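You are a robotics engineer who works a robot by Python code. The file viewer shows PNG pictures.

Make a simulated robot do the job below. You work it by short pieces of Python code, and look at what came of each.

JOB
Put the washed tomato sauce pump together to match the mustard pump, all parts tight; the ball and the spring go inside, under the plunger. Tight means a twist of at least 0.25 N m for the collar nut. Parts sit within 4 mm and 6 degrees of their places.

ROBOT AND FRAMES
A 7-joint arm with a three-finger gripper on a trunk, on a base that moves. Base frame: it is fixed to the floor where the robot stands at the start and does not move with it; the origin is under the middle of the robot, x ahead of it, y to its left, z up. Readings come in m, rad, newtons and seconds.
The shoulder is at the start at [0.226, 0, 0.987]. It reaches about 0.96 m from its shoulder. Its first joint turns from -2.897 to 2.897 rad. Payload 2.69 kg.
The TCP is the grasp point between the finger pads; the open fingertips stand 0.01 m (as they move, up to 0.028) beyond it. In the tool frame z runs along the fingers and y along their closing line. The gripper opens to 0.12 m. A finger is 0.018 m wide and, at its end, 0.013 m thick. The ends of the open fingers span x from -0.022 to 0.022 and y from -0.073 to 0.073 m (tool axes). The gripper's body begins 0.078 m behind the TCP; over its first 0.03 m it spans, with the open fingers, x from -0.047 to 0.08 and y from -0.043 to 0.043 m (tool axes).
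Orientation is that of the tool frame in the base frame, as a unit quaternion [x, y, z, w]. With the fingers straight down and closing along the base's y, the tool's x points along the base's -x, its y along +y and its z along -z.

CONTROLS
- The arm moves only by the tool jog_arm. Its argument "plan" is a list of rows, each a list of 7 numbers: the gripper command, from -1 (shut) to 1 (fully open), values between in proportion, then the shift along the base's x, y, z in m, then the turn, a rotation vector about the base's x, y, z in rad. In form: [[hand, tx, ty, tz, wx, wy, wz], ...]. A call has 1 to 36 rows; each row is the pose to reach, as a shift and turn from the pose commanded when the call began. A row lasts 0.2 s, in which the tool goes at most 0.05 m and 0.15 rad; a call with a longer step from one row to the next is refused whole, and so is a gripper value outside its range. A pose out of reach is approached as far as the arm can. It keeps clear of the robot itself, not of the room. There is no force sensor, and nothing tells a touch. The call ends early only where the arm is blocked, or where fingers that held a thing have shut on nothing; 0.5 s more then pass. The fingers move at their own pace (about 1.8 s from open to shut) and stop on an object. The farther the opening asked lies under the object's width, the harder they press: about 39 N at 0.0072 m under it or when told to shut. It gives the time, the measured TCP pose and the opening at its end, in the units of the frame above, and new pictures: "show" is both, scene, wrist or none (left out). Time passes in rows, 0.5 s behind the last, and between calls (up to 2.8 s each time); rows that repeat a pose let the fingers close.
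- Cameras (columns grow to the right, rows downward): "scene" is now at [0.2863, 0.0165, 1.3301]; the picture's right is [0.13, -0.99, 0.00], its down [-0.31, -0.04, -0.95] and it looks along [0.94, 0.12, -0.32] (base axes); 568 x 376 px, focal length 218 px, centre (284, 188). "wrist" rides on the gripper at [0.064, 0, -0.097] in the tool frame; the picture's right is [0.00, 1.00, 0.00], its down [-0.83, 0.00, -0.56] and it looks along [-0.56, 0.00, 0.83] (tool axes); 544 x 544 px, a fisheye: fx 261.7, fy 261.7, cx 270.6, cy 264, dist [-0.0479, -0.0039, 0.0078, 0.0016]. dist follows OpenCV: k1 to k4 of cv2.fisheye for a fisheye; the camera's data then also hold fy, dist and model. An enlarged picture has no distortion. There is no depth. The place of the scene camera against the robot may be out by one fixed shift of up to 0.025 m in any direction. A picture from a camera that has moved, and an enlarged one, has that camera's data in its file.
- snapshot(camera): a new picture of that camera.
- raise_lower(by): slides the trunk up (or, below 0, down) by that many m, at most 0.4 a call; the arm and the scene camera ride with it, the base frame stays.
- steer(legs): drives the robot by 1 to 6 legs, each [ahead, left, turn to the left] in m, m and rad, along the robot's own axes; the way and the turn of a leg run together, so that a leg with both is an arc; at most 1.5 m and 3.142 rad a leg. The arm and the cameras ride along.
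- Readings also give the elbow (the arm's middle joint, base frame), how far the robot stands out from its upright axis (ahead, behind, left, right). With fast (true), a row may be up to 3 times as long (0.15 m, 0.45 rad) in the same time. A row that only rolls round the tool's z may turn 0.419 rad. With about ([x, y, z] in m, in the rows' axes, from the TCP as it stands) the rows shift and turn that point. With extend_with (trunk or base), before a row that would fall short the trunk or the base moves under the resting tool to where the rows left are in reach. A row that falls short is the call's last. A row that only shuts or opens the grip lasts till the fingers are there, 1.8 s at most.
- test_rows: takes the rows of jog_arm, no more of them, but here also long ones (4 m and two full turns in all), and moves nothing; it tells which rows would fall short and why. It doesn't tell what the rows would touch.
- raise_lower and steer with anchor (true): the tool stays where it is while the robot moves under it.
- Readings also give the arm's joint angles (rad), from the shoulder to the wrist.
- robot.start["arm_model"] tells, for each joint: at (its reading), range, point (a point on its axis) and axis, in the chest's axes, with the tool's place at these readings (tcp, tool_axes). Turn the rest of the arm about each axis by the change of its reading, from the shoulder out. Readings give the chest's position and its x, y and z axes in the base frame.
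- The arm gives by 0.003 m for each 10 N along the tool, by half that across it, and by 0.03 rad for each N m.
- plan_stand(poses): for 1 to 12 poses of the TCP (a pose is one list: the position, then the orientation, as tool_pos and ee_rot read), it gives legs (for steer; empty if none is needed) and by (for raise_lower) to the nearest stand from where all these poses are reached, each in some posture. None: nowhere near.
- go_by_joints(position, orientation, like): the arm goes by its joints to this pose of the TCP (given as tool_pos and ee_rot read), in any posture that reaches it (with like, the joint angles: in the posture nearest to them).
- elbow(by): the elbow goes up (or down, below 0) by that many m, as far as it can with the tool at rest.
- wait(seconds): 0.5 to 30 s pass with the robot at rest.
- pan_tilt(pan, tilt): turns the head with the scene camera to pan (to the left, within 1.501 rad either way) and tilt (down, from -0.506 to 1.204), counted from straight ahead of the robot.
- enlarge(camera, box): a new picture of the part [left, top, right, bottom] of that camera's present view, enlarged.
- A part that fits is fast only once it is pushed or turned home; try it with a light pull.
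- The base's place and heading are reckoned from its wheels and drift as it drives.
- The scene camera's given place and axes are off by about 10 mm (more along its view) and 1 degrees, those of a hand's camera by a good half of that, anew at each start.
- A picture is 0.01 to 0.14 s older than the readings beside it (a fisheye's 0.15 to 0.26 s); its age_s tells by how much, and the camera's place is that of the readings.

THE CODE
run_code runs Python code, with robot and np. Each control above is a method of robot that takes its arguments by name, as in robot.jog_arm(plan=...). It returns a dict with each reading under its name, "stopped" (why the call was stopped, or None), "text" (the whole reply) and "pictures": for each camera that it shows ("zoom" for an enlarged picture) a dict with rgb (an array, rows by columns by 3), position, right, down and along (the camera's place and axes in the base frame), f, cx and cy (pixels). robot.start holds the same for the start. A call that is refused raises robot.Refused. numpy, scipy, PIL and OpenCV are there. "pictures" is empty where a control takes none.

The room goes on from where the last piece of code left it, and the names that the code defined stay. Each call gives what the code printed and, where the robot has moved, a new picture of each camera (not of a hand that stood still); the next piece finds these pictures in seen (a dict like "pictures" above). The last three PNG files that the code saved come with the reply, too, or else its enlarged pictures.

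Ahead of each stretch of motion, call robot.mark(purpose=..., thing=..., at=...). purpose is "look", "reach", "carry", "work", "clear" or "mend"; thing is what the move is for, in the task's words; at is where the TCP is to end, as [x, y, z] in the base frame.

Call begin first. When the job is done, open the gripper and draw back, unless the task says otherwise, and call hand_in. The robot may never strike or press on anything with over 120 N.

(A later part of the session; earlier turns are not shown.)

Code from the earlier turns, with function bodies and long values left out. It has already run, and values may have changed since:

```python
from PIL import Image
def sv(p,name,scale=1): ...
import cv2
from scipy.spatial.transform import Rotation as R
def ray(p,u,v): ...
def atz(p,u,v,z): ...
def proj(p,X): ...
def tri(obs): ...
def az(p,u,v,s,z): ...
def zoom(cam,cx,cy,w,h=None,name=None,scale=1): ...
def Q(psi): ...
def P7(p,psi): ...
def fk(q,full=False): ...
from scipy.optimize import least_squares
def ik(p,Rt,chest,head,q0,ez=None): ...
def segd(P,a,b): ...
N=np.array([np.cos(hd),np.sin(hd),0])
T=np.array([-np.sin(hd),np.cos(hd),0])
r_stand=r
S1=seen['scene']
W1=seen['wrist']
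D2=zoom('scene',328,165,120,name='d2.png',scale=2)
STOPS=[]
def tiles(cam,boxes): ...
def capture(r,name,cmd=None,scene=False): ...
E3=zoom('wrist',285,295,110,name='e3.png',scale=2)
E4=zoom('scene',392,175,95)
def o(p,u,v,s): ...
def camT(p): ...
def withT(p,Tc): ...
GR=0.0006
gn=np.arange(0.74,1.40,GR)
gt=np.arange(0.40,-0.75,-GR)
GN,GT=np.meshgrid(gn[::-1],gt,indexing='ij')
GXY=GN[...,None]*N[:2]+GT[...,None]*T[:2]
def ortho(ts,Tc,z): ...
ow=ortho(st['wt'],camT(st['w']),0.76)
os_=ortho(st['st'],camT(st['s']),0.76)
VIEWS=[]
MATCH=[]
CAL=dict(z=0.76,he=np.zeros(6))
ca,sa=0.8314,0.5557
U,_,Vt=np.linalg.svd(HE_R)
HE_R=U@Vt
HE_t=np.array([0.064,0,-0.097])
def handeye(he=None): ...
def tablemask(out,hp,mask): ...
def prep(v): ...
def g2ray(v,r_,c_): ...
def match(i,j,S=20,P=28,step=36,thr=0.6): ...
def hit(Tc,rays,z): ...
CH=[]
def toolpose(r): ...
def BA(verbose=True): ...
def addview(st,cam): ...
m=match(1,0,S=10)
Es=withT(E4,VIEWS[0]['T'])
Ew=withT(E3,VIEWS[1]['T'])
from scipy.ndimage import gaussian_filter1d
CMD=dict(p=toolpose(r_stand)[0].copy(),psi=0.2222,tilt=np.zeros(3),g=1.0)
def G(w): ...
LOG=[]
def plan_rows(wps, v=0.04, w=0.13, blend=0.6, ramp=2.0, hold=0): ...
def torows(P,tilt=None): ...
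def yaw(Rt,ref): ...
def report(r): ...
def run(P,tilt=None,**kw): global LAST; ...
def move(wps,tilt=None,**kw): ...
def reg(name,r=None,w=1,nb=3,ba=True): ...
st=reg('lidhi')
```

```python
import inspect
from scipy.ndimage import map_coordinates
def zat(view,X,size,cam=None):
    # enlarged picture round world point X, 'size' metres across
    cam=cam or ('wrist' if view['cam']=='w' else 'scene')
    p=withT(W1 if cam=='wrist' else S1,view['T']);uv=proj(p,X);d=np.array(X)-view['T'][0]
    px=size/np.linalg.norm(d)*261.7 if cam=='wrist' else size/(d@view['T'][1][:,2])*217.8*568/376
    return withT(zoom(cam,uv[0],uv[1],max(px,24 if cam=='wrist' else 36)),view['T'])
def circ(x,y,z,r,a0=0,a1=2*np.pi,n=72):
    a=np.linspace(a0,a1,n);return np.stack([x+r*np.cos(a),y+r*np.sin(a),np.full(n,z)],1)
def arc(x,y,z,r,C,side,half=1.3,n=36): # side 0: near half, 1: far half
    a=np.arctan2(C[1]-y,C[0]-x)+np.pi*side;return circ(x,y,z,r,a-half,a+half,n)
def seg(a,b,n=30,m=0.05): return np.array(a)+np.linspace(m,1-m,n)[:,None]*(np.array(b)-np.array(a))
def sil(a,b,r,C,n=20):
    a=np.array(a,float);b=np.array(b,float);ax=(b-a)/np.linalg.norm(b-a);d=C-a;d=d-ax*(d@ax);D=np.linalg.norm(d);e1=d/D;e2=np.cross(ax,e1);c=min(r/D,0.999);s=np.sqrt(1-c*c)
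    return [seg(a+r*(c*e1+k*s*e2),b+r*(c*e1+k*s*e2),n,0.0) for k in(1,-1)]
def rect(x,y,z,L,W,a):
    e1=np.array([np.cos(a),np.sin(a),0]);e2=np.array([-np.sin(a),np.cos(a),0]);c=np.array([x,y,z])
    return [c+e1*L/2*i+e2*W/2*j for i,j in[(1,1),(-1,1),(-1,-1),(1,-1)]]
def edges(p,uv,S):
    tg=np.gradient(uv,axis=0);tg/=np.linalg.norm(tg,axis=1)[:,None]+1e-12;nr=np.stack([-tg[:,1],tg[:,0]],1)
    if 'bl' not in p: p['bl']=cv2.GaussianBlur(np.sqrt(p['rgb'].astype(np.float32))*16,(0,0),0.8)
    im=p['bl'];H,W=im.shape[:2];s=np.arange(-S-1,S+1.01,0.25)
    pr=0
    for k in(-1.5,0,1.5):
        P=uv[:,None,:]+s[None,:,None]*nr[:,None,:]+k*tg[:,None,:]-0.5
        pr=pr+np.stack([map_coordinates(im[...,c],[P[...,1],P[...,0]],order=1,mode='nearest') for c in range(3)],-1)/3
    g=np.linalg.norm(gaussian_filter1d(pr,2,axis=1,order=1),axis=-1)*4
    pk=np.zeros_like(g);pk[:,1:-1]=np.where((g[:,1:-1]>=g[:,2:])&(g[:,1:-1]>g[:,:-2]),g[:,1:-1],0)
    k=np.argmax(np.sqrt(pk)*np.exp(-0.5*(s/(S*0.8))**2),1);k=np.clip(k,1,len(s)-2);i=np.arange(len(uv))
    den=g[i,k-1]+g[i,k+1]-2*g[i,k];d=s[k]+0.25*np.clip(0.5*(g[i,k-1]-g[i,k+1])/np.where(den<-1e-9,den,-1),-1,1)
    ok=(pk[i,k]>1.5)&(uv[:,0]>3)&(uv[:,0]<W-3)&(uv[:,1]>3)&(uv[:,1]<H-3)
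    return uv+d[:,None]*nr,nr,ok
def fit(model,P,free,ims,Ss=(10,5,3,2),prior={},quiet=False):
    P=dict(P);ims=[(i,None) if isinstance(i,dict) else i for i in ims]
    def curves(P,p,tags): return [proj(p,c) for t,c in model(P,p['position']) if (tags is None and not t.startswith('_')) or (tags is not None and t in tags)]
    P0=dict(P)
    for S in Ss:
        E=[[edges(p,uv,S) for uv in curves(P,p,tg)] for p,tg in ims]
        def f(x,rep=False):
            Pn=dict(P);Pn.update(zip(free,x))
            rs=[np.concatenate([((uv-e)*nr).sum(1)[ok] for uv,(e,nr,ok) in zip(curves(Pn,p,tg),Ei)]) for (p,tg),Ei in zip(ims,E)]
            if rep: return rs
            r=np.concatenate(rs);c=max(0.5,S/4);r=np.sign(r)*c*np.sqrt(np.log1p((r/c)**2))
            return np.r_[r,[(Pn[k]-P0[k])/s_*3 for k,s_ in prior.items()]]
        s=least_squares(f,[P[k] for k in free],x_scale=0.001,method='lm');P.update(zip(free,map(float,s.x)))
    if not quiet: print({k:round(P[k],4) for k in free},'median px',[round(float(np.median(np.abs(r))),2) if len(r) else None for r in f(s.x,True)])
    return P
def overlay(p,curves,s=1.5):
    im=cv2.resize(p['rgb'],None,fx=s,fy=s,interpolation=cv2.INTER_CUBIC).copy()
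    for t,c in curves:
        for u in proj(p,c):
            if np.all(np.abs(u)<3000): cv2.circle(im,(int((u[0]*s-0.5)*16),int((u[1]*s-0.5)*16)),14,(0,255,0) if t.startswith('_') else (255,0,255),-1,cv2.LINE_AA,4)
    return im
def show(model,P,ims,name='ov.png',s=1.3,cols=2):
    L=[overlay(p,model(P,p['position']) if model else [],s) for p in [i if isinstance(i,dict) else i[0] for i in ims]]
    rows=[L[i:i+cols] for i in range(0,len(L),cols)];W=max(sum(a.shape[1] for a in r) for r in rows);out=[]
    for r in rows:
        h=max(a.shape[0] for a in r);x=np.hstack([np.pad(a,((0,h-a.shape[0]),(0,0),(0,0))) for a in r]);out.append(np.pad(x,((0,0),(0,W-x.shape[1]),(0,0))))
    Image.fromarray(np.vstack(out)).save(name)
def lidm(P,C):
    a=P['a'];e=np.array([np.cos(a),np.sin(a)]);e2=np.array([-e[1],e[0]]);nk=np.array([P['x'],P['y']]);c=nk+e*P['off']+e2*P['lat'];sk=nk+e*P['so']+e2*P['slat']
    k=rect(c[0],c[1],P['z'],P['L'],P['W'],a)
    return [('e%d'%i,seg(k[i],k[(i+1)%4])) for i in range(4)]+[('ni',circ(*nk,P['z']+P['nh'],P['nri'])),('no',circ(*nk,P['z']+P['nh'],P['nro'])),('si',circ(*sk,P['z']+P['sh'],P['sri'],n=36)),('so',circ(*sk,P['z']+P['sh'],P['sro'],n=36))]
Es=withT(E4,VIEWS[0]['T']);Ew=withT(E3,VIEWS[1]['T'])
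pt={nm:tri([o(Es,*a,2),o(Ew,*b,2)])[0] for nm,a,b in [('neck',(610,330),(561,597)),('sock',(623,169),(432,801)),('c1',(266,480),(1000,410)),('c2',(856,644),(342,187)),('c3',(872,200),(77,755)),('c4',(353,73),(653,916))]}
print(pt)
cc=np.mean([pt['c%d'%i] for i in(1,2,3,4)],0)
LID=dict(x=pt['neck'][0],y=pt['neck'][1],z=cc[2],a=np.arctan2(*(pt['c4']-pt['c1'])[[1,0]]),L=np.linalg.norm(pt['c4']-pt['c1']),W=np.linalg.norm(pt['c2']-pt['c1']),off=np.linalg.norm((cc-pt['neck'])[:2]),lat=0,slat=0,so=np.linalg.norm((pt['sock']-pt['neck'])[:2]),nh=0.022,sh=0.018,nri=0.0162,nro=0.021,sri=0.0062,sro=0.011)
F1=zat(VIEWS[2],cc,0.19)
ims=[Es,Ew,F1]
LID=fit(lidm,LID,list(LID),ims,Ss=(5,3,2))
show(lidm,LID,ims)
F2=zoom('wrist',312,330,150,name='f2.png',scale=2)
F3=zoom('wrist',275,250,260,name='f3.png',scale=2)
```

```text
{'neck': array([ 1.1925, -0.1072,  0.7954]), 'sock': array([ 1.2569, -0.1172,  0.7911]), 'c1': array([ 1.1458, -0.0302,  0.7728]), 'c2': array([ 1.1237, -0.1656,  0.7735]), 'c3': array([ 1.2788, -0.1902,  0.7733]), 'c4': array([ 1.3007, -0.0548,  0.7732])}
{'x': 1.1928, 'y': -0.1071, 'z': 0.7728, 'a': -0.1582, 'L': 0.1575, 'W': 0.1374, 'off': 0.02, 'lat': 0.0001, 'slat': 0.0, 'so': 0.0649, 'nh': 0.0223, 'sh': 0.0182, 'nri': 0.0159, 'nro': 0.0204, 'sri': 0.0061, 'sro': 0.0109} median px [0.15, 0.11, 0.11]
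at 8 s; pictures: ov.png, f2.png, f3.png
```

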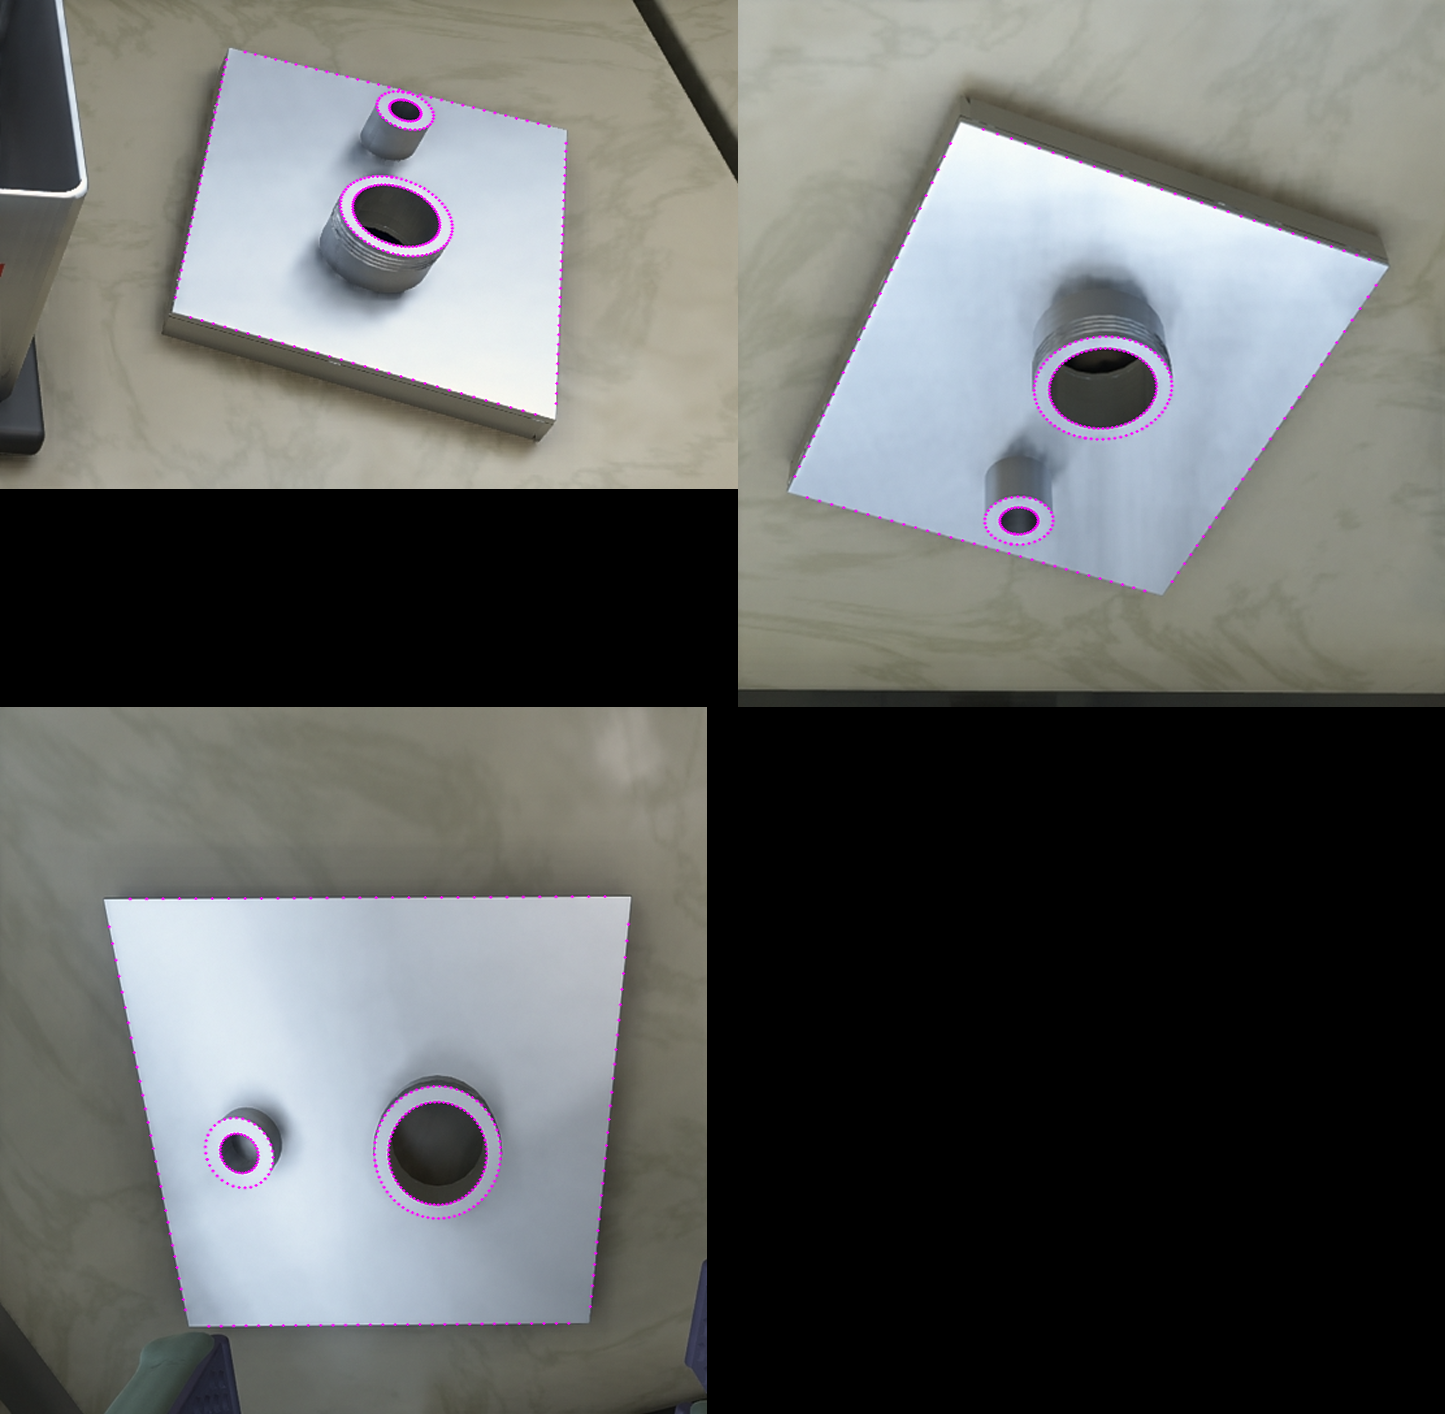

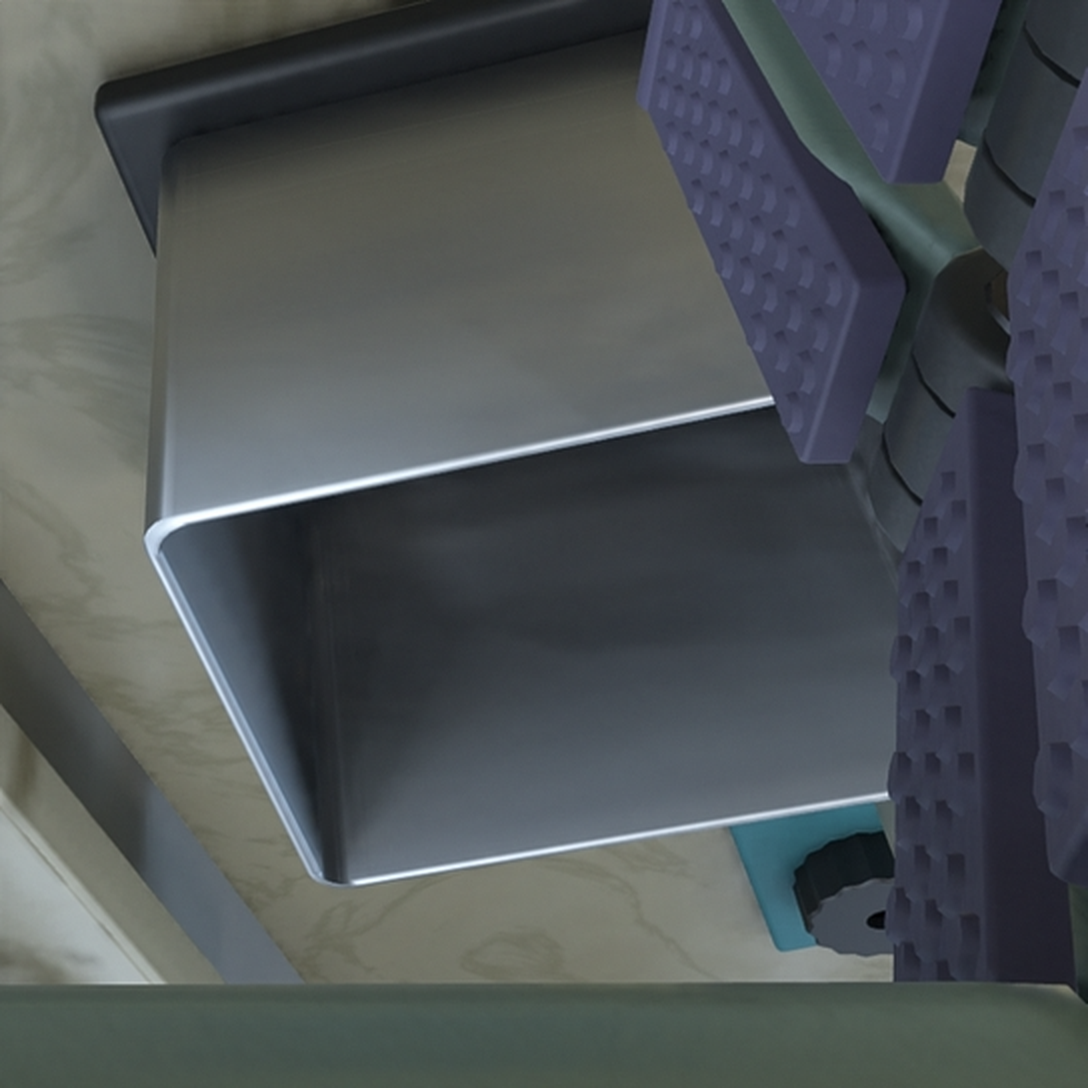

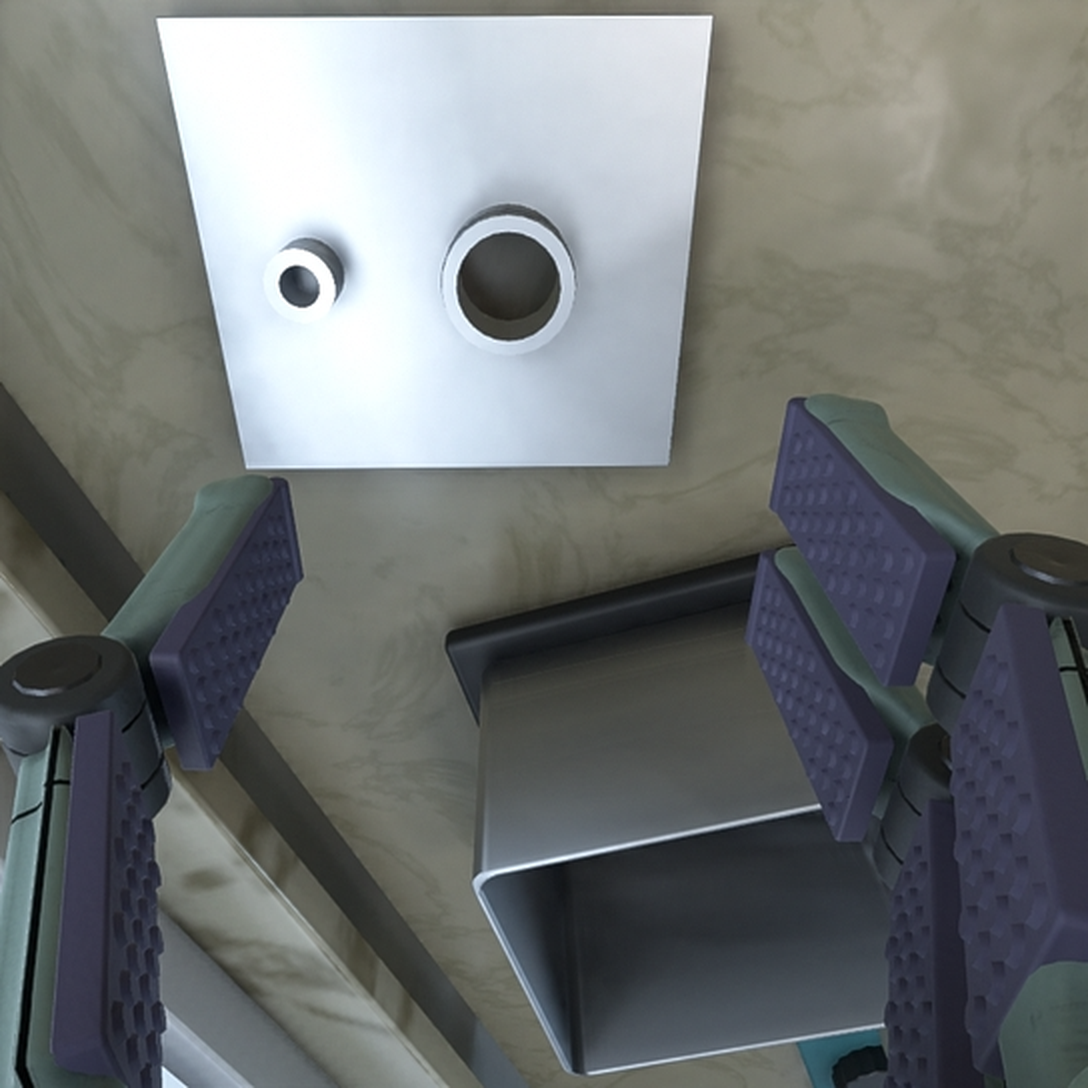

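```python
def jarm(P,C):
    k=rect(P['x'],P['y'],P['z'],P['L'],P['W'],P['a']);ki=rect(P['x'],P['y'],P['z'],P['L']-2*P['t'],P['W']-2*P['t'],P['a'])
    return [('o%d'%i,seg(k[i],k[(i+1)%4],m=0.1)) for i in range(4)]+[('i%d'%i,seg(ki[i],ki[(i+1)%4],m=0.1)) for i in range(4)]
Ds=withT(D2,VIEWS[0]['T']);Fw=withT(F2,VIEWS[2]['T'])
a,e=tri([o(Ds,772,62,2),o(Fw,153,535,2)]);b,e2=tri([o(Ds,354,41,2),o(Fw,325,881,2)]);print(a,e,b,e2)
k=[az(Ds,u,v,2,a[2]) for u,v in[(326,392),(826,424),(777,57),(346,36)]];print(np.array(k))
JAR=dict(x=np.mean(k,0)[0],y=np.mean(k,0)[1],z=a[2],L=0.15,W=0.13,a=np.arctan2(*(k[3]-k[0])[[1,0]]),t=0.002)
Js=zat(VIEWS[0],[JAR['x'],JAR['y'],JAR['z']],0.14)
JAR=fit(jarm,JAR,list(JAR),[Ds,Js,(Fw,['o0','o2','o3','i0','i2','i3'])],Ss=(3,2,1.5))
show(jarm,JAR,[Js,Fw],s=1.6)
G1=zoom('wrist',195,260,95,name='g1.png',scale=2);G2=zoom('wrist',362,260,130,name='g2.png',scale=2)
```

```text
[1.2292 0.0484 0.8893] [0.00032847692926571013, 0.0003284769292660051] [1.2146 0.1718 0.8876] [1.963414549004114e-05, 1.963414549009094e-05]
[[1.0683 0.1556 0.8893]
 [1.0844 0.0291 0.8893]
 [1.2314 0.047  0.8893]
 [1.2143 0.1743 0.8893]]
{'x': 1.15, 'y': 0.1013, 'z': 0.8883, 'L': 0.1505, 'W': 0.129, 'a': 0.1241, 't': 0.0024} median px [0.38, 0.44, 0.3]
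at 8 s; pictures: ov.png, g1.png, g2.png
```

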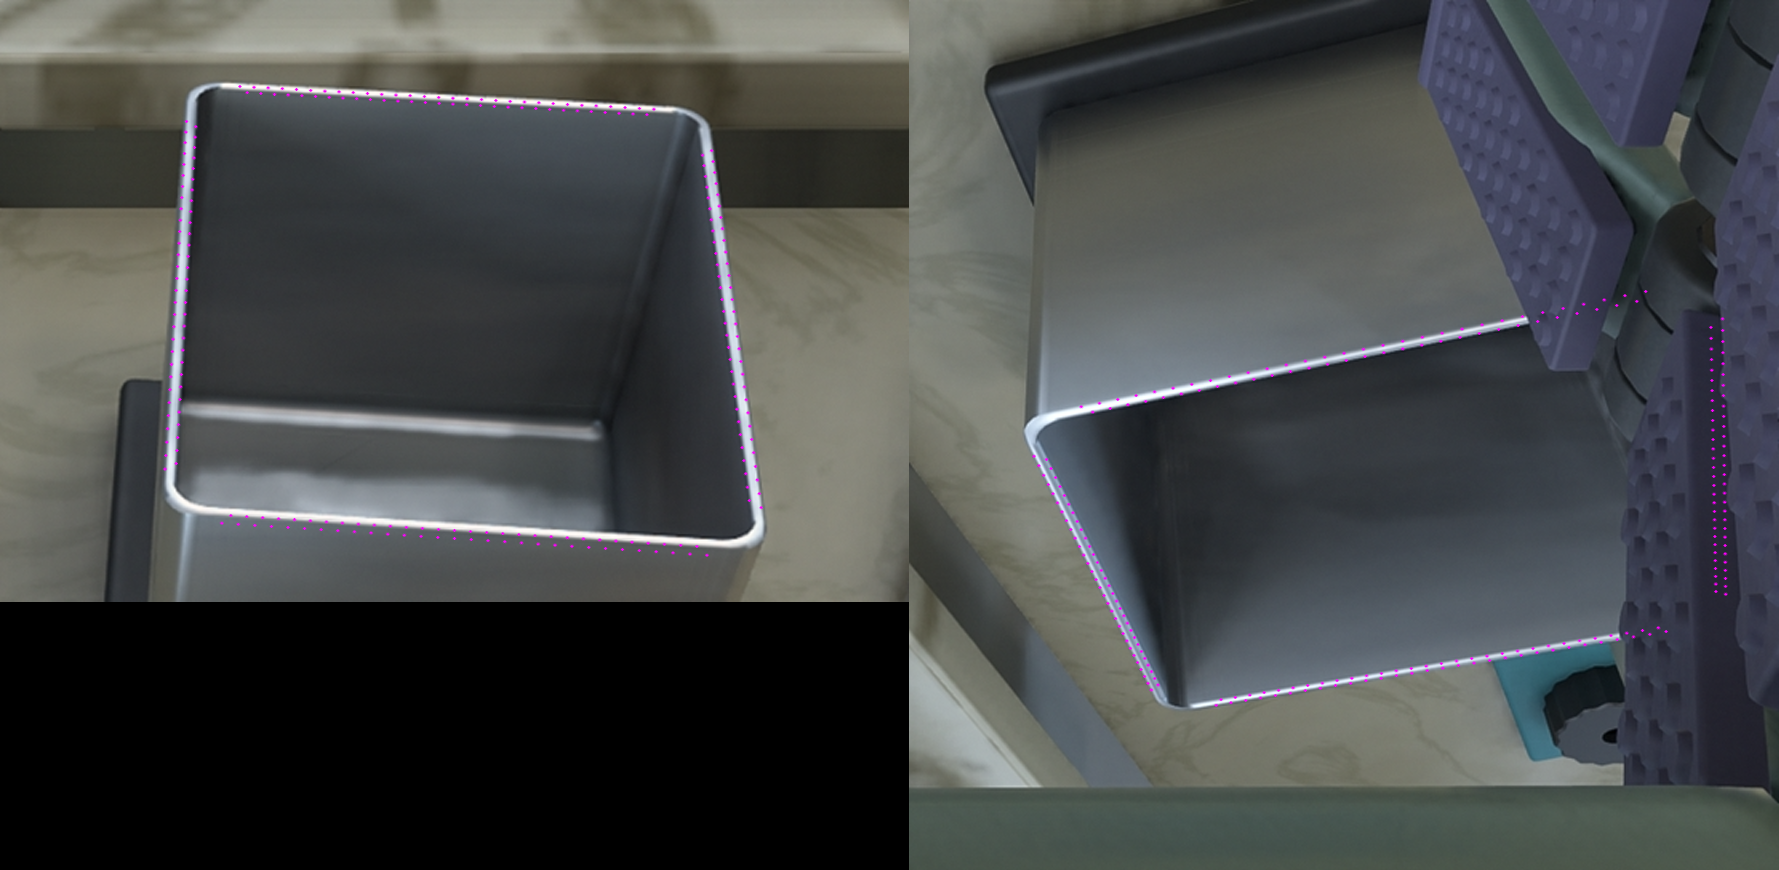

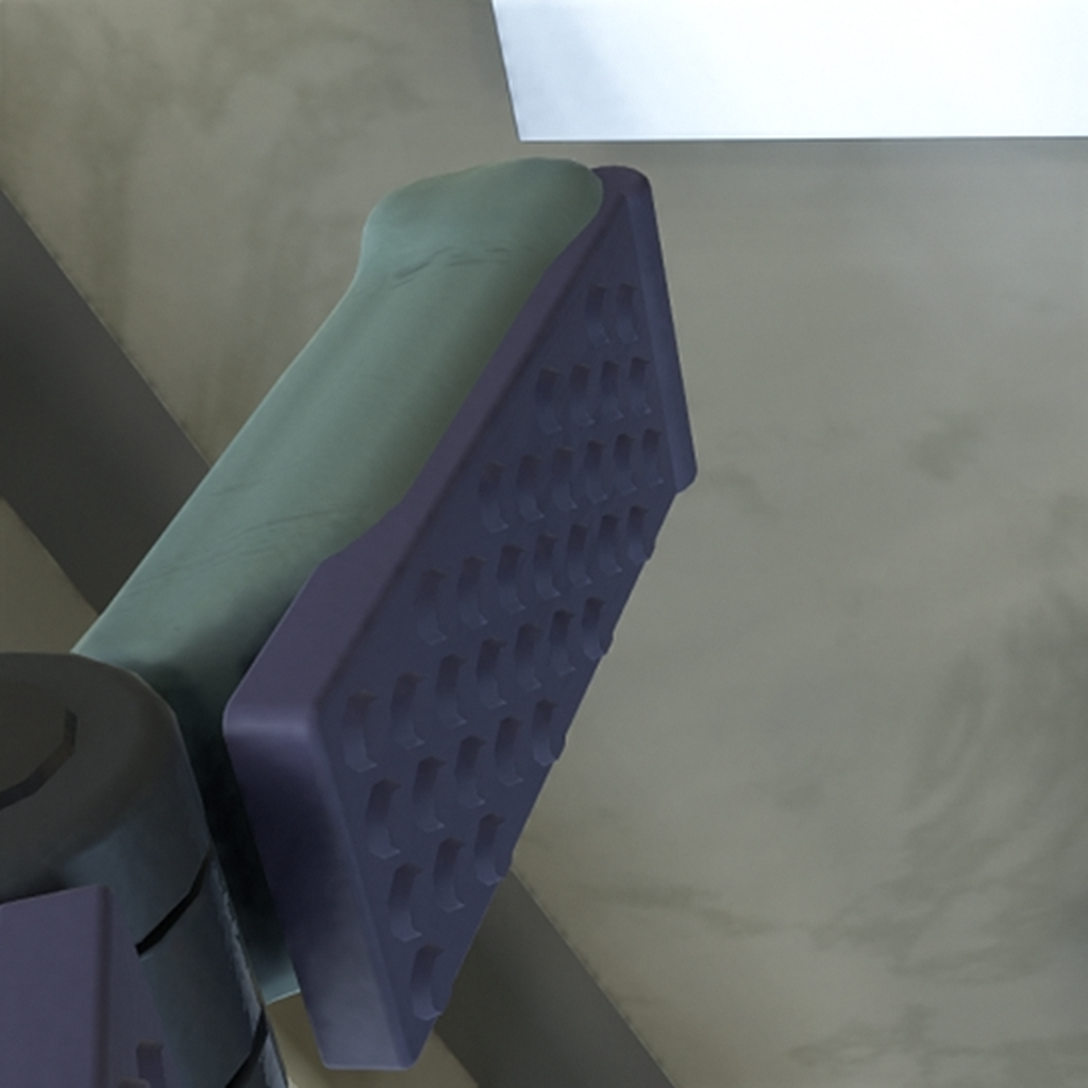

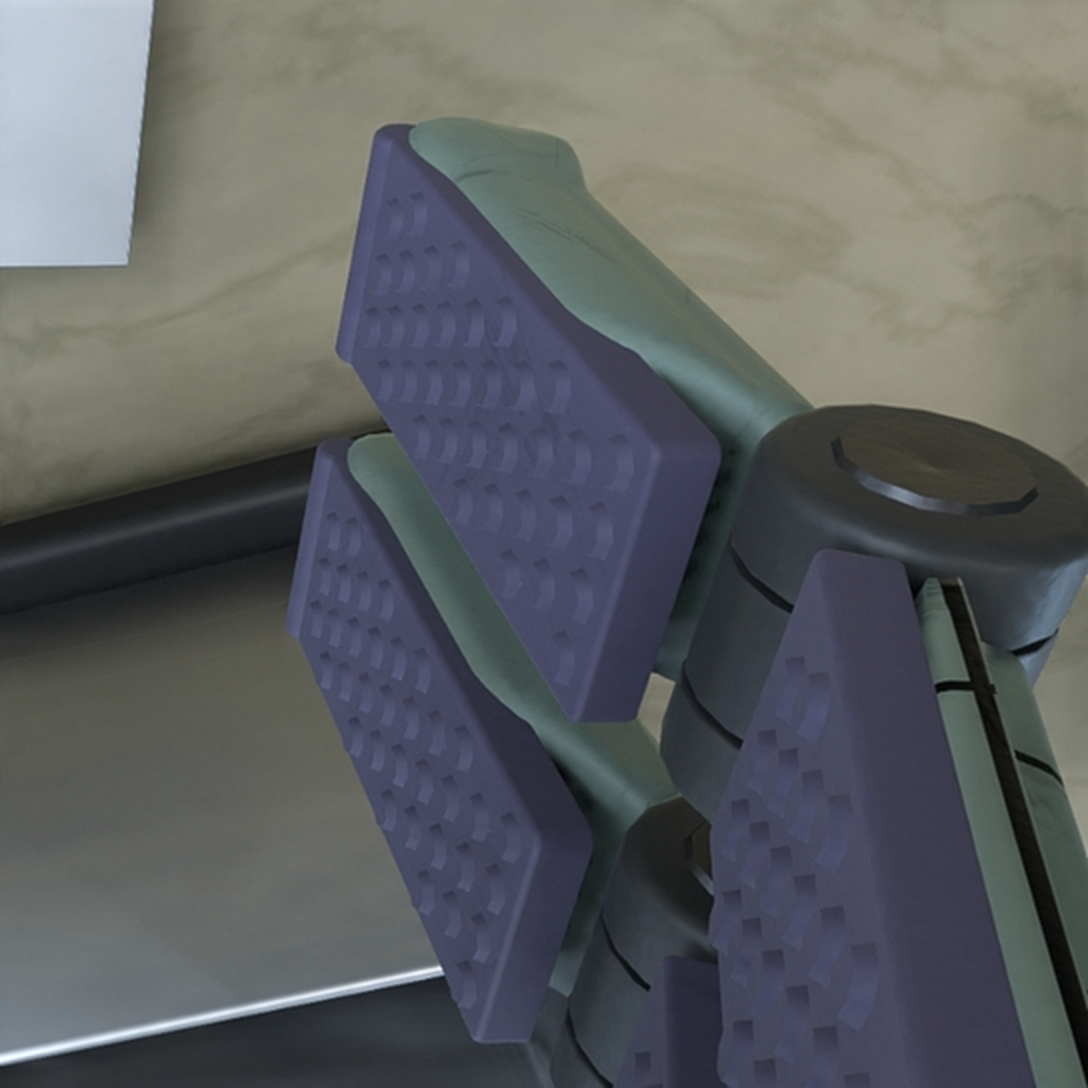

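```python
JAR.update(x=1.151,L=0.1492)
JAR=fit(jarm,JAR,list(JAR),[Ds,Js,(Fw,['o0','o2','o3','i0','i2','i3'])],Ss=(2,2,1.5,1.5))
show(jarm,JAR,[Js,Fw],s=1.6)
def intool(p): return withT(p,handeye())
def aty(p,u,v,s,y):
    oo,d=ray(*o(intool(p),u,v,s));return oo+d*(y-oo[1])/d[1]
for y0 in (-0.001,0,0.001):
    print('y0',y0)
    for u,v in [(649,168),(698,482),(316,712),(414,1068)]: print(' L',aty(G1,u,v,2,y0-0.038))
    for u,v in [(375,125),(334,357),(317,440),(286,632),(656,455),(574,721),(543,838),(477,1042)]: print(' R',aty(G2,u,v,2,y0+0.038))
```

```text
{'x': 1.1511, 'y': 0.1015, 'z': 0.8883, 'L': 0.1483, 'W': 0.129, 'a': 0.1244, 't': 0.0024} median px [0.38, 0.48, 0.32]
y0 -0.001
 L [ 0.0038 -0.039   0.0313]
 L [-0.0156 -0.039   0.0307]
 L [ 0.0063 -0.039  -0.0213]
 L [-0.0114 -0.039  -0.0213]
 R [0.0219 0.037  0.0182]
 R [0.0044 0.037  0.018 ]
 R [-0.0028  0.037   0.0185]
 R [-0.0201  0.037   0.0176]
 R [ 0.0232  0.037  -0.029 ]
 R [ 0.0077  0.037  -0.0289]
 R [ 0.0003  0.037  -0.0293]
 R [-0.0158  0.037  -0.029 ]
y0 0
 L [ 0.0053 -0.038   0.0278]
 L [-0.0135 -0.038   0.0273]
 L [ 0.0078 -0.038  -0.0233]
 L [-0.0094 -0.038  -0.0233]
 R [0.0208 0.038  0.0213]
 R [0.0029 0.038  0.0211]
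 R [-0.0045  0.038   0.0216]
 R [-0.0223  0.038   0.0206]
 R [ 0.0221  0.038  -0.0271]
 R [ 0.0063  0.038  -0.0271]
 R [-0.0014  0.038  -0.0275]
 R [-0.0179  0.038  -0.0272]
y0 0.001
 L [ 0.0069 -0.037   0.0244]
 L [-0.0114 -0.037   0.0239]
 L [ 0.0093 -0.037  -0.0253]
 L [-0.0075 -0.037  -0.0254]
 R [0.0197 0.039  0.0243]
 R [0.0014 0.039  0.0241]
 R [-0.0063  0.039   0.0246]
 R [-0.0245  0.039   0.0237]
 R [ 0.0211  0.039  -0.0253]
 R [ 0.0048  0.039  -0.0253]
 R [-0.003   0.039  -0.0257]
 R [-0.02    0.039  -0.0253]
at 8 s; pictures: ov.png
```

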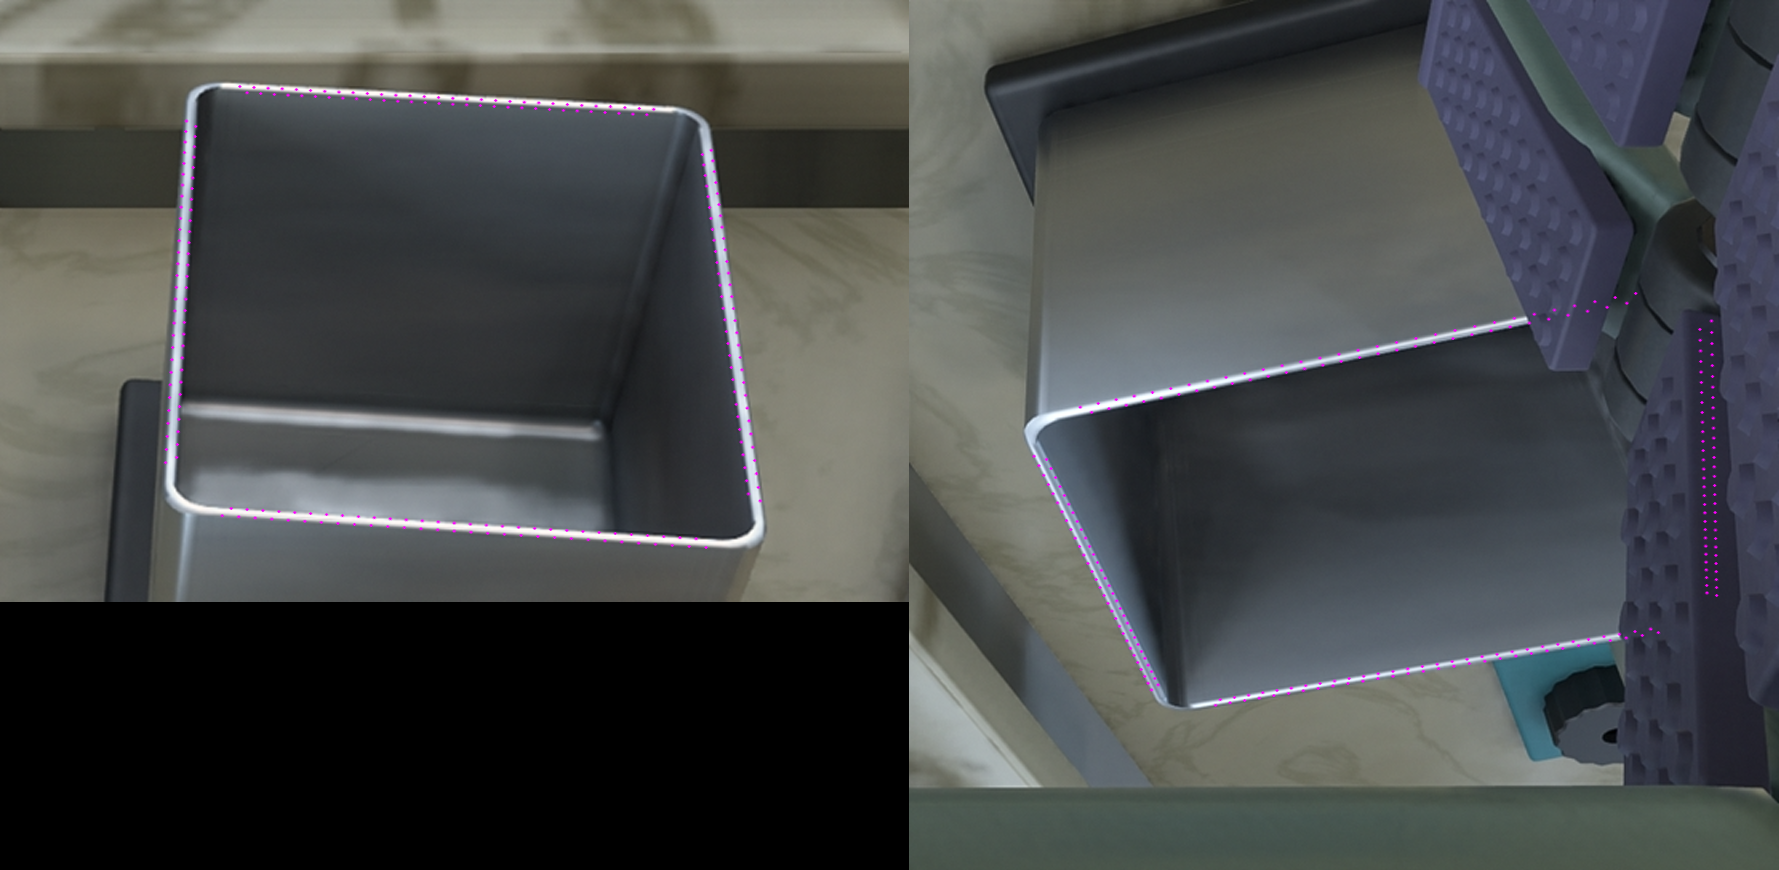

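```python
ht,hR=handeye();XcTip=hR.T@(np.array([-0.0023,0.001,0.0242])-ht)
def virt(ts,Tc,X,size,n=500,up=None):
    # virtual pinhole view from stored tiles, aimed at X
    d=np.array(X)-Tc[0];D=np.linalg.norm(d);al=d/D
    rt=np.cross(Tc[1][:,1],al) if up is None else np.cross(-np.array(up,float),al);rt/=np.linalg.norm(rt);dn=np.cross(al,rt);f=n*D/size
    u,v=np.meshgrid(np.arange(n)+0.5-n/2,np.arange(n)+0.5-n/2);c=(u[...,None]*rt/f+v[...,None]*dn/f+al)@Tc[1];out=np.zeros((n,n,3),np.uint8)
    for t in sorted(ts,key=lambda t:t['f']):
        uu=t['cx']+t['f']*c[...,0]/c[...,2]-0.5;vv=t['cy']+t['f']*c[...,1]/c[...,2]-0.5;H,W=t['rgb'].shape[:2];m=(uu>0)&(uu<W-1)&(vv>0)&(vv<H-1)&(c[...,2]>0)
        out[m]=cv2.remap(t['rgb'],uu.astype(np.float32),vv.astype(np.float32),cv2.INTER_CUBIC)[m]
    return dict(rgb=out,position=Tc[0],right=rt,down=dn,along=al,f=f,cx=n/2,cy=n/2)
def tipm(P,C):
    w=P['w']/2
    return [('l',seg([P['x']-0.009,P['y']-w,P['z']],[P['x']+0.009,P['y']-w,P['z']],m=0.0)),('r',seg([P['x']+0.004,P['y']+w,P['z']],[P['x']+0.022,P['y']+w,P['z']],m=0.0)),('r',seg([P['x']-0.004,P['y']+w,P['z']],[P['x']-0.022,P['y']+w,P['z']],m=0.0))]
vl=virt(STOPS[0]['wt'],handeye(),[0,-0.06,0.01],0.06);vr=virt(STOPS[0]['wt'],handeye(),[0,0.06,0.01],0.06)
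TP_=fit(tipm,dict(x=-0.0023,y=0.001,z=0.01,w=0.1199),['y','z'],[(vl,['l']),(vr,['r'])],Ss=(14,8,4,3))
show(tipm,TP_,[vl,vr],s=1.6)
TP2=fit(tipm,dict(x=-0.0023,y=0.001,z=0.0243,w=0.0761),['y','z'],[(intool(G1),['l']),(intool(G2),['r'])],Ss=(4,3))
```

```text
{'y': 0.001, 'z': 0.01} median px [0.36, 0.11]
{'y': 0.001, 'z': 0.0244} median px [0.09, 0.18]
at 8 s; pictures: ov.png
```

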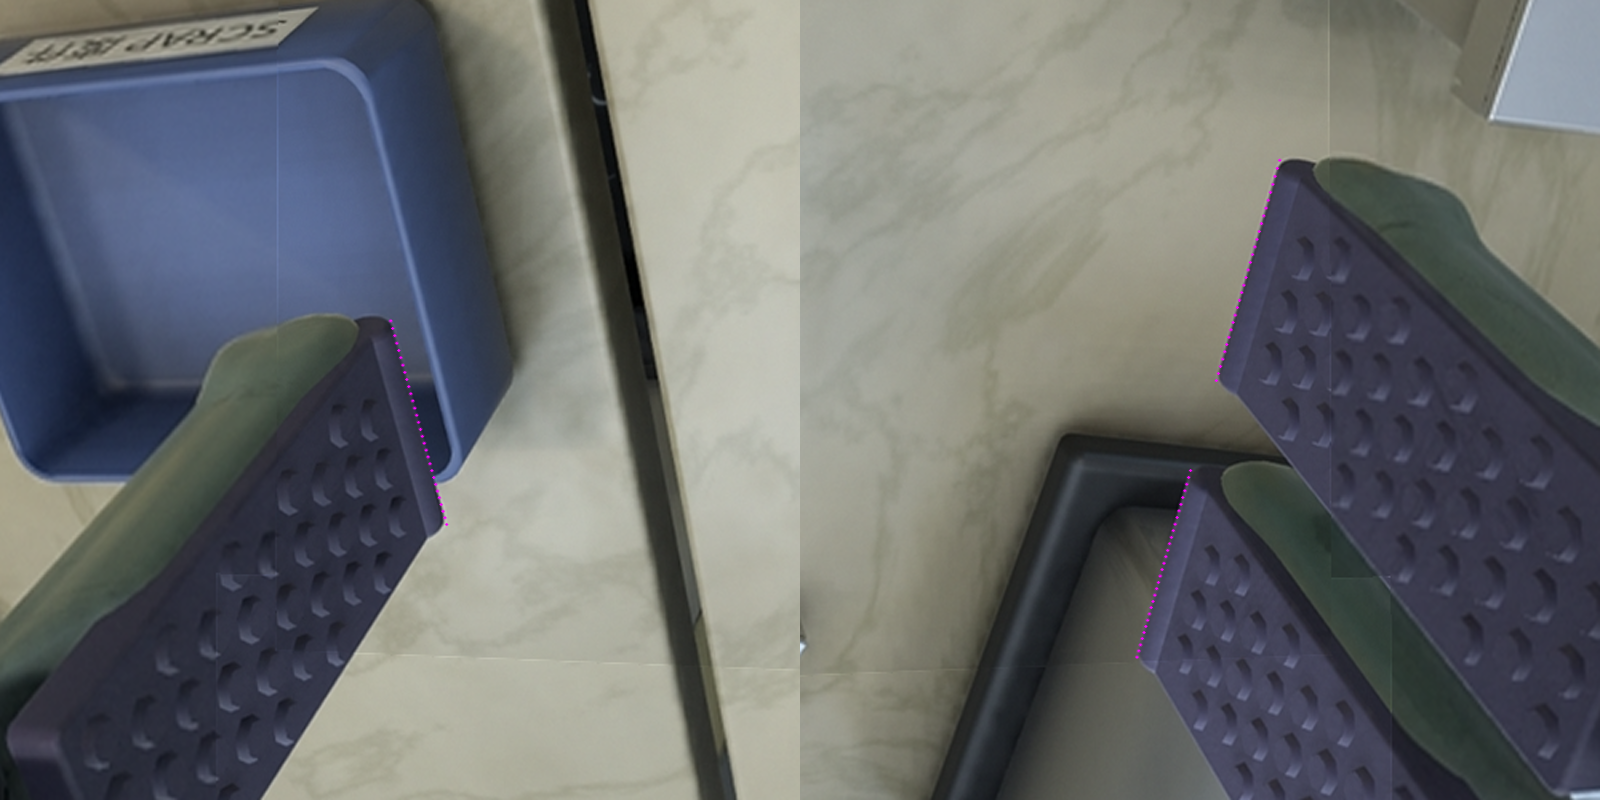

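```python
def ext(w): return 0.028-(0.058-np.sqrt(0.058**2-(w/2-0.018)**2))
SIGR=np.array([0.002,0.002,0.005])
def BA(verbose=True,last=4):
    n=len(VIEWS);T0=[v['T'] for v in VIEWS]
    TP=[toolpose(v['r']) if v['cam']=='w' else None for v in VIEWS]
    def unpack(x):
        Rs=R.from_rotvec(x[7:].reshape(n,6)[:,3:]).as_matrix()
        return [(T0[k][0]+x[7+6*k:10+6*k],Rs[k]@T0[k][1]) for k in range(n)]
    def f(x,rep=False):
        Ts=unpack(x);z=x[6];ht,hR=handeye(x[:6]);r=[x[:3]/0.005,x[3:6]/0.01,(ht+hR@XcTip-[0,0,0.0242])/0.0004];info=[]
        for k,v in enumerate(VIEWS):
            if v['cam']=='w':
                p,Rt=TP[k];Rv=Ts[k][1]@hR.T;pv=Ts[k][0]-Rv@ht
                dp=pv-p;dr=R.from_matrix(Rv@Rt.T).as_rotvec();w=v.get('w',1)
                r+=[dp/0.0007*w,dr/SIGR*w]
            else:
                dp=Ts[k][0]-v['T0'][0];dr=R.from_matrix(Ts[k][1]@v['T0'][1].T).as_rotvec();r+=[dp/0.025,dr/0.017]
            info.append((v['name'],dp*1000,dr*1000))
        ms=[]
        for i,j,a,b in MATCH:
            e=(hit(Ts[i],a,z)-hit(Ts[j],b,z))/((Ts[0][0][2]-z)/0.52);ms.append((i,j,len(a),round(float(np.sqrt((e**2).mean()))*1000,2)))
            e=e.ravel()/0.0004;r.append(e/np.sqrt(np.sqrt(1+e**2)))
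        return (info,ms) if rep else np.concatenate(r)
    s=least_squares(f,np.r_[CAL['he'],CAL['z'],np.zeros(6*n)],x_scale=0.001,method='lm',ftol=1e-6)
    for v,Tn in zip(VIEWS,unpack(s.x)): v['T']=Tn
    CAL['he']=s.x[:6];CAL['z']=s.x[6]
    if verbose:
        sd=np.sqrt(np.diag(np.linalg.inv(s.jac.T@s.jac)))
        print('he mm/mrad',(s.x[:6]*1000).round(2),'z',round(s.x[6],4),'sd',(sd[:7]*1000).round(2))
        info,ms=f(s.x,True)
        for a in info[:1]+info[1:][-last:]: print('  vis-fk',a[0],a[1].round(2),a[2].round(2))
        print(ms[-4:])
def vispose(v=None):
    v=v or VIEWS[-1];ht,hR=handeye();Rv=v['T'][1]@hR.T;return v['T'][0]-Rv@ht,Rv
def viserr(v=None):
    p,Rv=vispose(v);dp=p-CMD['p'];dr=R.from_matrix(Rv@Q(CMD['psi']).as_matrix().T).as_rotvec()
    print('seen TCP',p,'seen-cmd mm',(dp*1000).round(2),'rot mrad',(dr*1000).round(1));return dp,dr
def V(p,i): return withT(p,VIEWS[i]['T'])
BA()
LID=fit(lidm,LID,['x','y','z','a'],[V(E4,0),V(E3,1),V(F1,2)],Ss=(12,8,5))
LID=fit(lidm,LID,list(LID),[V(E4,0),V(E3,1),V(F1,2)],Ss=(4,2))
robot.mark(purpose='reach',thing='lid of the tomato sauce pump',at=[LID['x'],LID['y'],0.804])
r=move([([LID['x'],LID['y']+0.001,0.82],LID['a']+np.pi/2,G(0.06))])
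st=reg('lidlo');viserr()
F4=zat(VIEWS[-1],[LID['x']+0.02,LID['y'],LID['z']],0.17)
ims=[V(E4,0),V(E3,1),V(F1,2)]
LID=fit(lidm,LID,['x','y','z','a'],ims,Ss=(12,8,5))
LID=fit(lidm,LID,list(LID),ims,Ss=(4,2))
show(lidm,LID,[F4],s=1.6)
```

```text
he mm/mrad [ 1.22 -1.86 -1.09 -3.34 -2.06  3.81] z 0.7567 sd [0.43 0.57 0.41 1.4  1.41 4.79 1.4 ]
  vis-fk stand_s [ 17.68  -2.82 -25.65] [ 2.15 19.23 -8.55]
  vis-fk stand_w [ 0.06 -0.11  0.34] [-0.4   0.06  4.34]
  vis-fk lidhi_w [-0.08  0.11 -0.32] [ 0.35  0.49 -5.18]
[(1, 0, 290, 0.15), (2, 0, 219, 0.14), (2, 1, 235, 0.15)]
{'x': 1.1933, 'y': -0.109, 'z': 0.7709, 'a': -0.1627} median px [0.44, 0.37, 0.6]
{'x': 1.1934, 'y': -0.1089, 'z': 0.7704, 'a': -0.1625, 'L': 0.1586, 'W': 0.1384, 'off': 0.0202, 'lat': 0.0001, 'slat': 0.0, 'so': 0.0653, 'nh': 0.0224, 'sh': 0.0184, 'nri': 0.016, 'nro': 0.0205, 'sri': 0.0062, 'sro': 0.011} median px [0.15, 0.11, 0.11]
t 9.9 stopped None cmd [ 1.1934 -0.1079  0.82  ] 1.4083 | fk-cmd mm [ 0.6 -0.7 -1.1] read-cmd [ 1.2 -0.1 -1.1] rot mrad [ 0.   0.8 -5.8]
  grip 0.0614 q [1.337, 1.623, -1.573, 1.445, 1.623, -1.576, -1.072] elbow [0.8406, -0.1916, 1.0498] chest [0.5544, 0.0926, 1.0306]
captured lidlo 2 5.9 s
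he mm/mrad [ 1.18 -1.86 -1.1  -3.52 -1.94  3.1 ] z 0.7579 sd [0.42 0.53 0.41 1.15 1.15 4.24 0.93]
  vis-fk stand_s [ 18.96  -3.92 -26.7 ] [ 2.17 19.28 -9.78]
  vis-fk stand_w [ 0.23 -0.02 -0.15] [-0.54 -0.02  2.39]
  vis-fk lidhi_w [-0.98 -0.25  0.74] [ 0.45  0.35 -7.13]
  vis-fk lidlo_w [ 0.74  0.28 -0.57] [-0.11  0.34  4.07]
[(2, 1, 235, 0.15), (3, 0, 68, 0.12), (3, 2, 94, 0.12), (3, 1, 93, 0.13)]
seen TCP [ 1.1947 -0.1083  0.8184] seen-cmd mm [ 1.34 -0.4  -1.64] rot mrad [-0.1  1.1 -1.7]
{'x': 1.1923, 'y': -0.1096, 'z': 0.7713, 'a': -0.1636} median px [0.33, 0.36, 0.28]
{'x': 1.1923, 'y': -0.1097, 'z': 0.7715, 'a': -0.1637, 'L': 0.158, 'W': 0.1378, 'off': 0.0201, 'lat': 0.0001, 'slat': 0.0, 'so': 0.0651, 'nh': 0.0223, 'sh': 0.0183, 'nri': 0.0159, 'nro': 0.0205, 'sri': 0.0062, 'sro': 0.011} median px [0.16, 0.1, 0.11]
at 10 s; pictures: scene, wrist, ov.png
```

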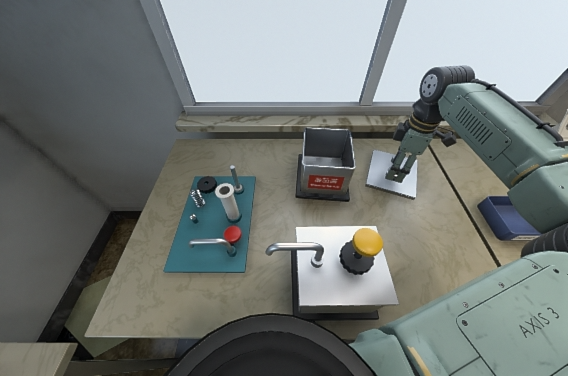

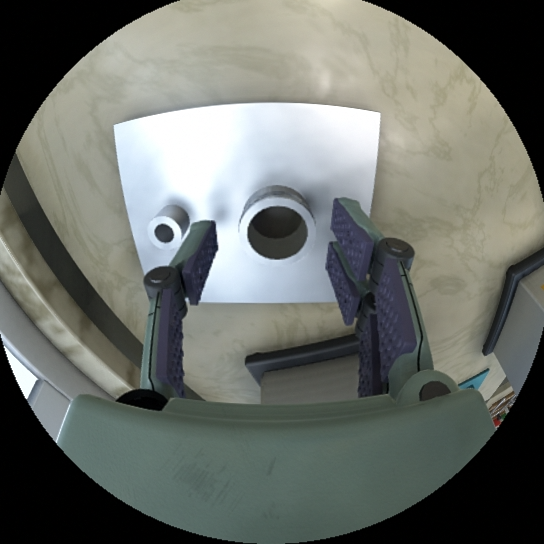

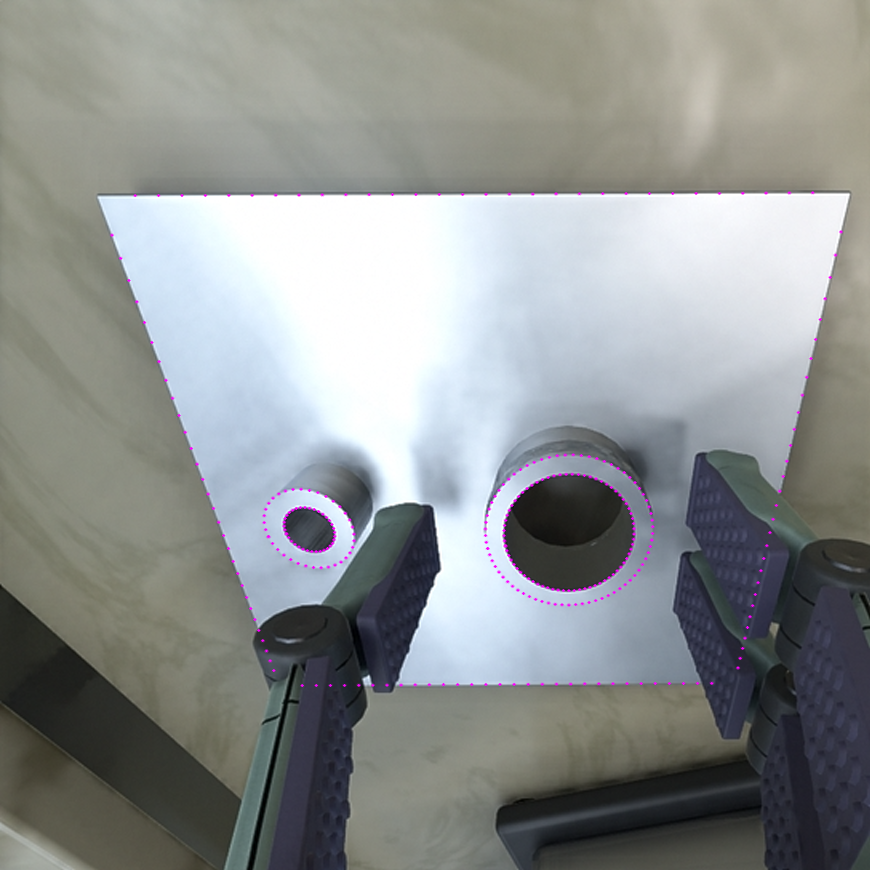

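```python
def grab(target,dp,psi=None,g=-1,gpre=None,tilt=None,v=0.02):
    P=plan_rows([(np.array(target)-dp,CMD['psi'] if psi is None else psi,CMD['g'] if gpre is None else gpre)],v=v)
    c=P[-1].copy();c[4]=g
    return run(np.vstack([P,c]),tilt)
dp,dr=viserr()
robot.mark(purpose='reach',thing='lid of the tomato sauce pump',at=[LID['x'],LID['y'],0.8025])
r=grab([LID['x'],LID['y'],0.8025],dp,gpre=G(0.055))
JAR=fit(jarm,dict(JAR,x=JAR['x']+0.0005,y=JAR['y']-0.0017,z=JAR['z']-0.001,a=JAR['a']-0.0055),['x','y','z','a'],[V(D2,0),V(Js,0),(V(F2,2),['o0','o2','o3','i0','i2','i3'])],Ss=(2,2,1.5))
JAR=fit(jarm,JAR,list(JAR),[V(D2,0),V(Js,0),(V(F2,2),['o0','o2','o3','i0','i2','i3'])],Ss=(2,1.5,1.5))
show(jarm,JAR,[V(Js,0),V(F2,2)],s=1.6)
```

```text
seen TCP [ 1.1947 -0.1083  0.8184] seen-cmd mm [ 1.34 -0.4  -1.64] rot mrad [-0.1  1.1 -1.7]
t 11.5 stopped None cmd [ 1.1909 -0.1093  0.8041] 1.4083 | fk-cmd mm [ 0.6 -1.6 -0.6] read-cmd [ 0.2 -0.8 -0.3] rot mrad [-0.9 -1.5 -5.2]
  grip 0.0398 q [1.347, 1.6, -1.585, 1.456, 1.6, -1.559, -1.072] elbow [0.8425, -0.1931, 1.0407] chest [0.5545, 0.0926, 1.0306]
{'x': 1.1516, 'y': 0.0997, 'z': 0.8873, 'a': 0.1192} median px [0.38, 0.97, 0.28]
{'x': 1.1516, 'y': 0.0997, 'z': 0.8874, 'L': 0.1486, 'W': 0.1293, 'a': 0.1188, 't': 0.0024} median px [0.4, 0.46, 0.32]
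at 12 s; pictures: scene, wrist, ov.png
```

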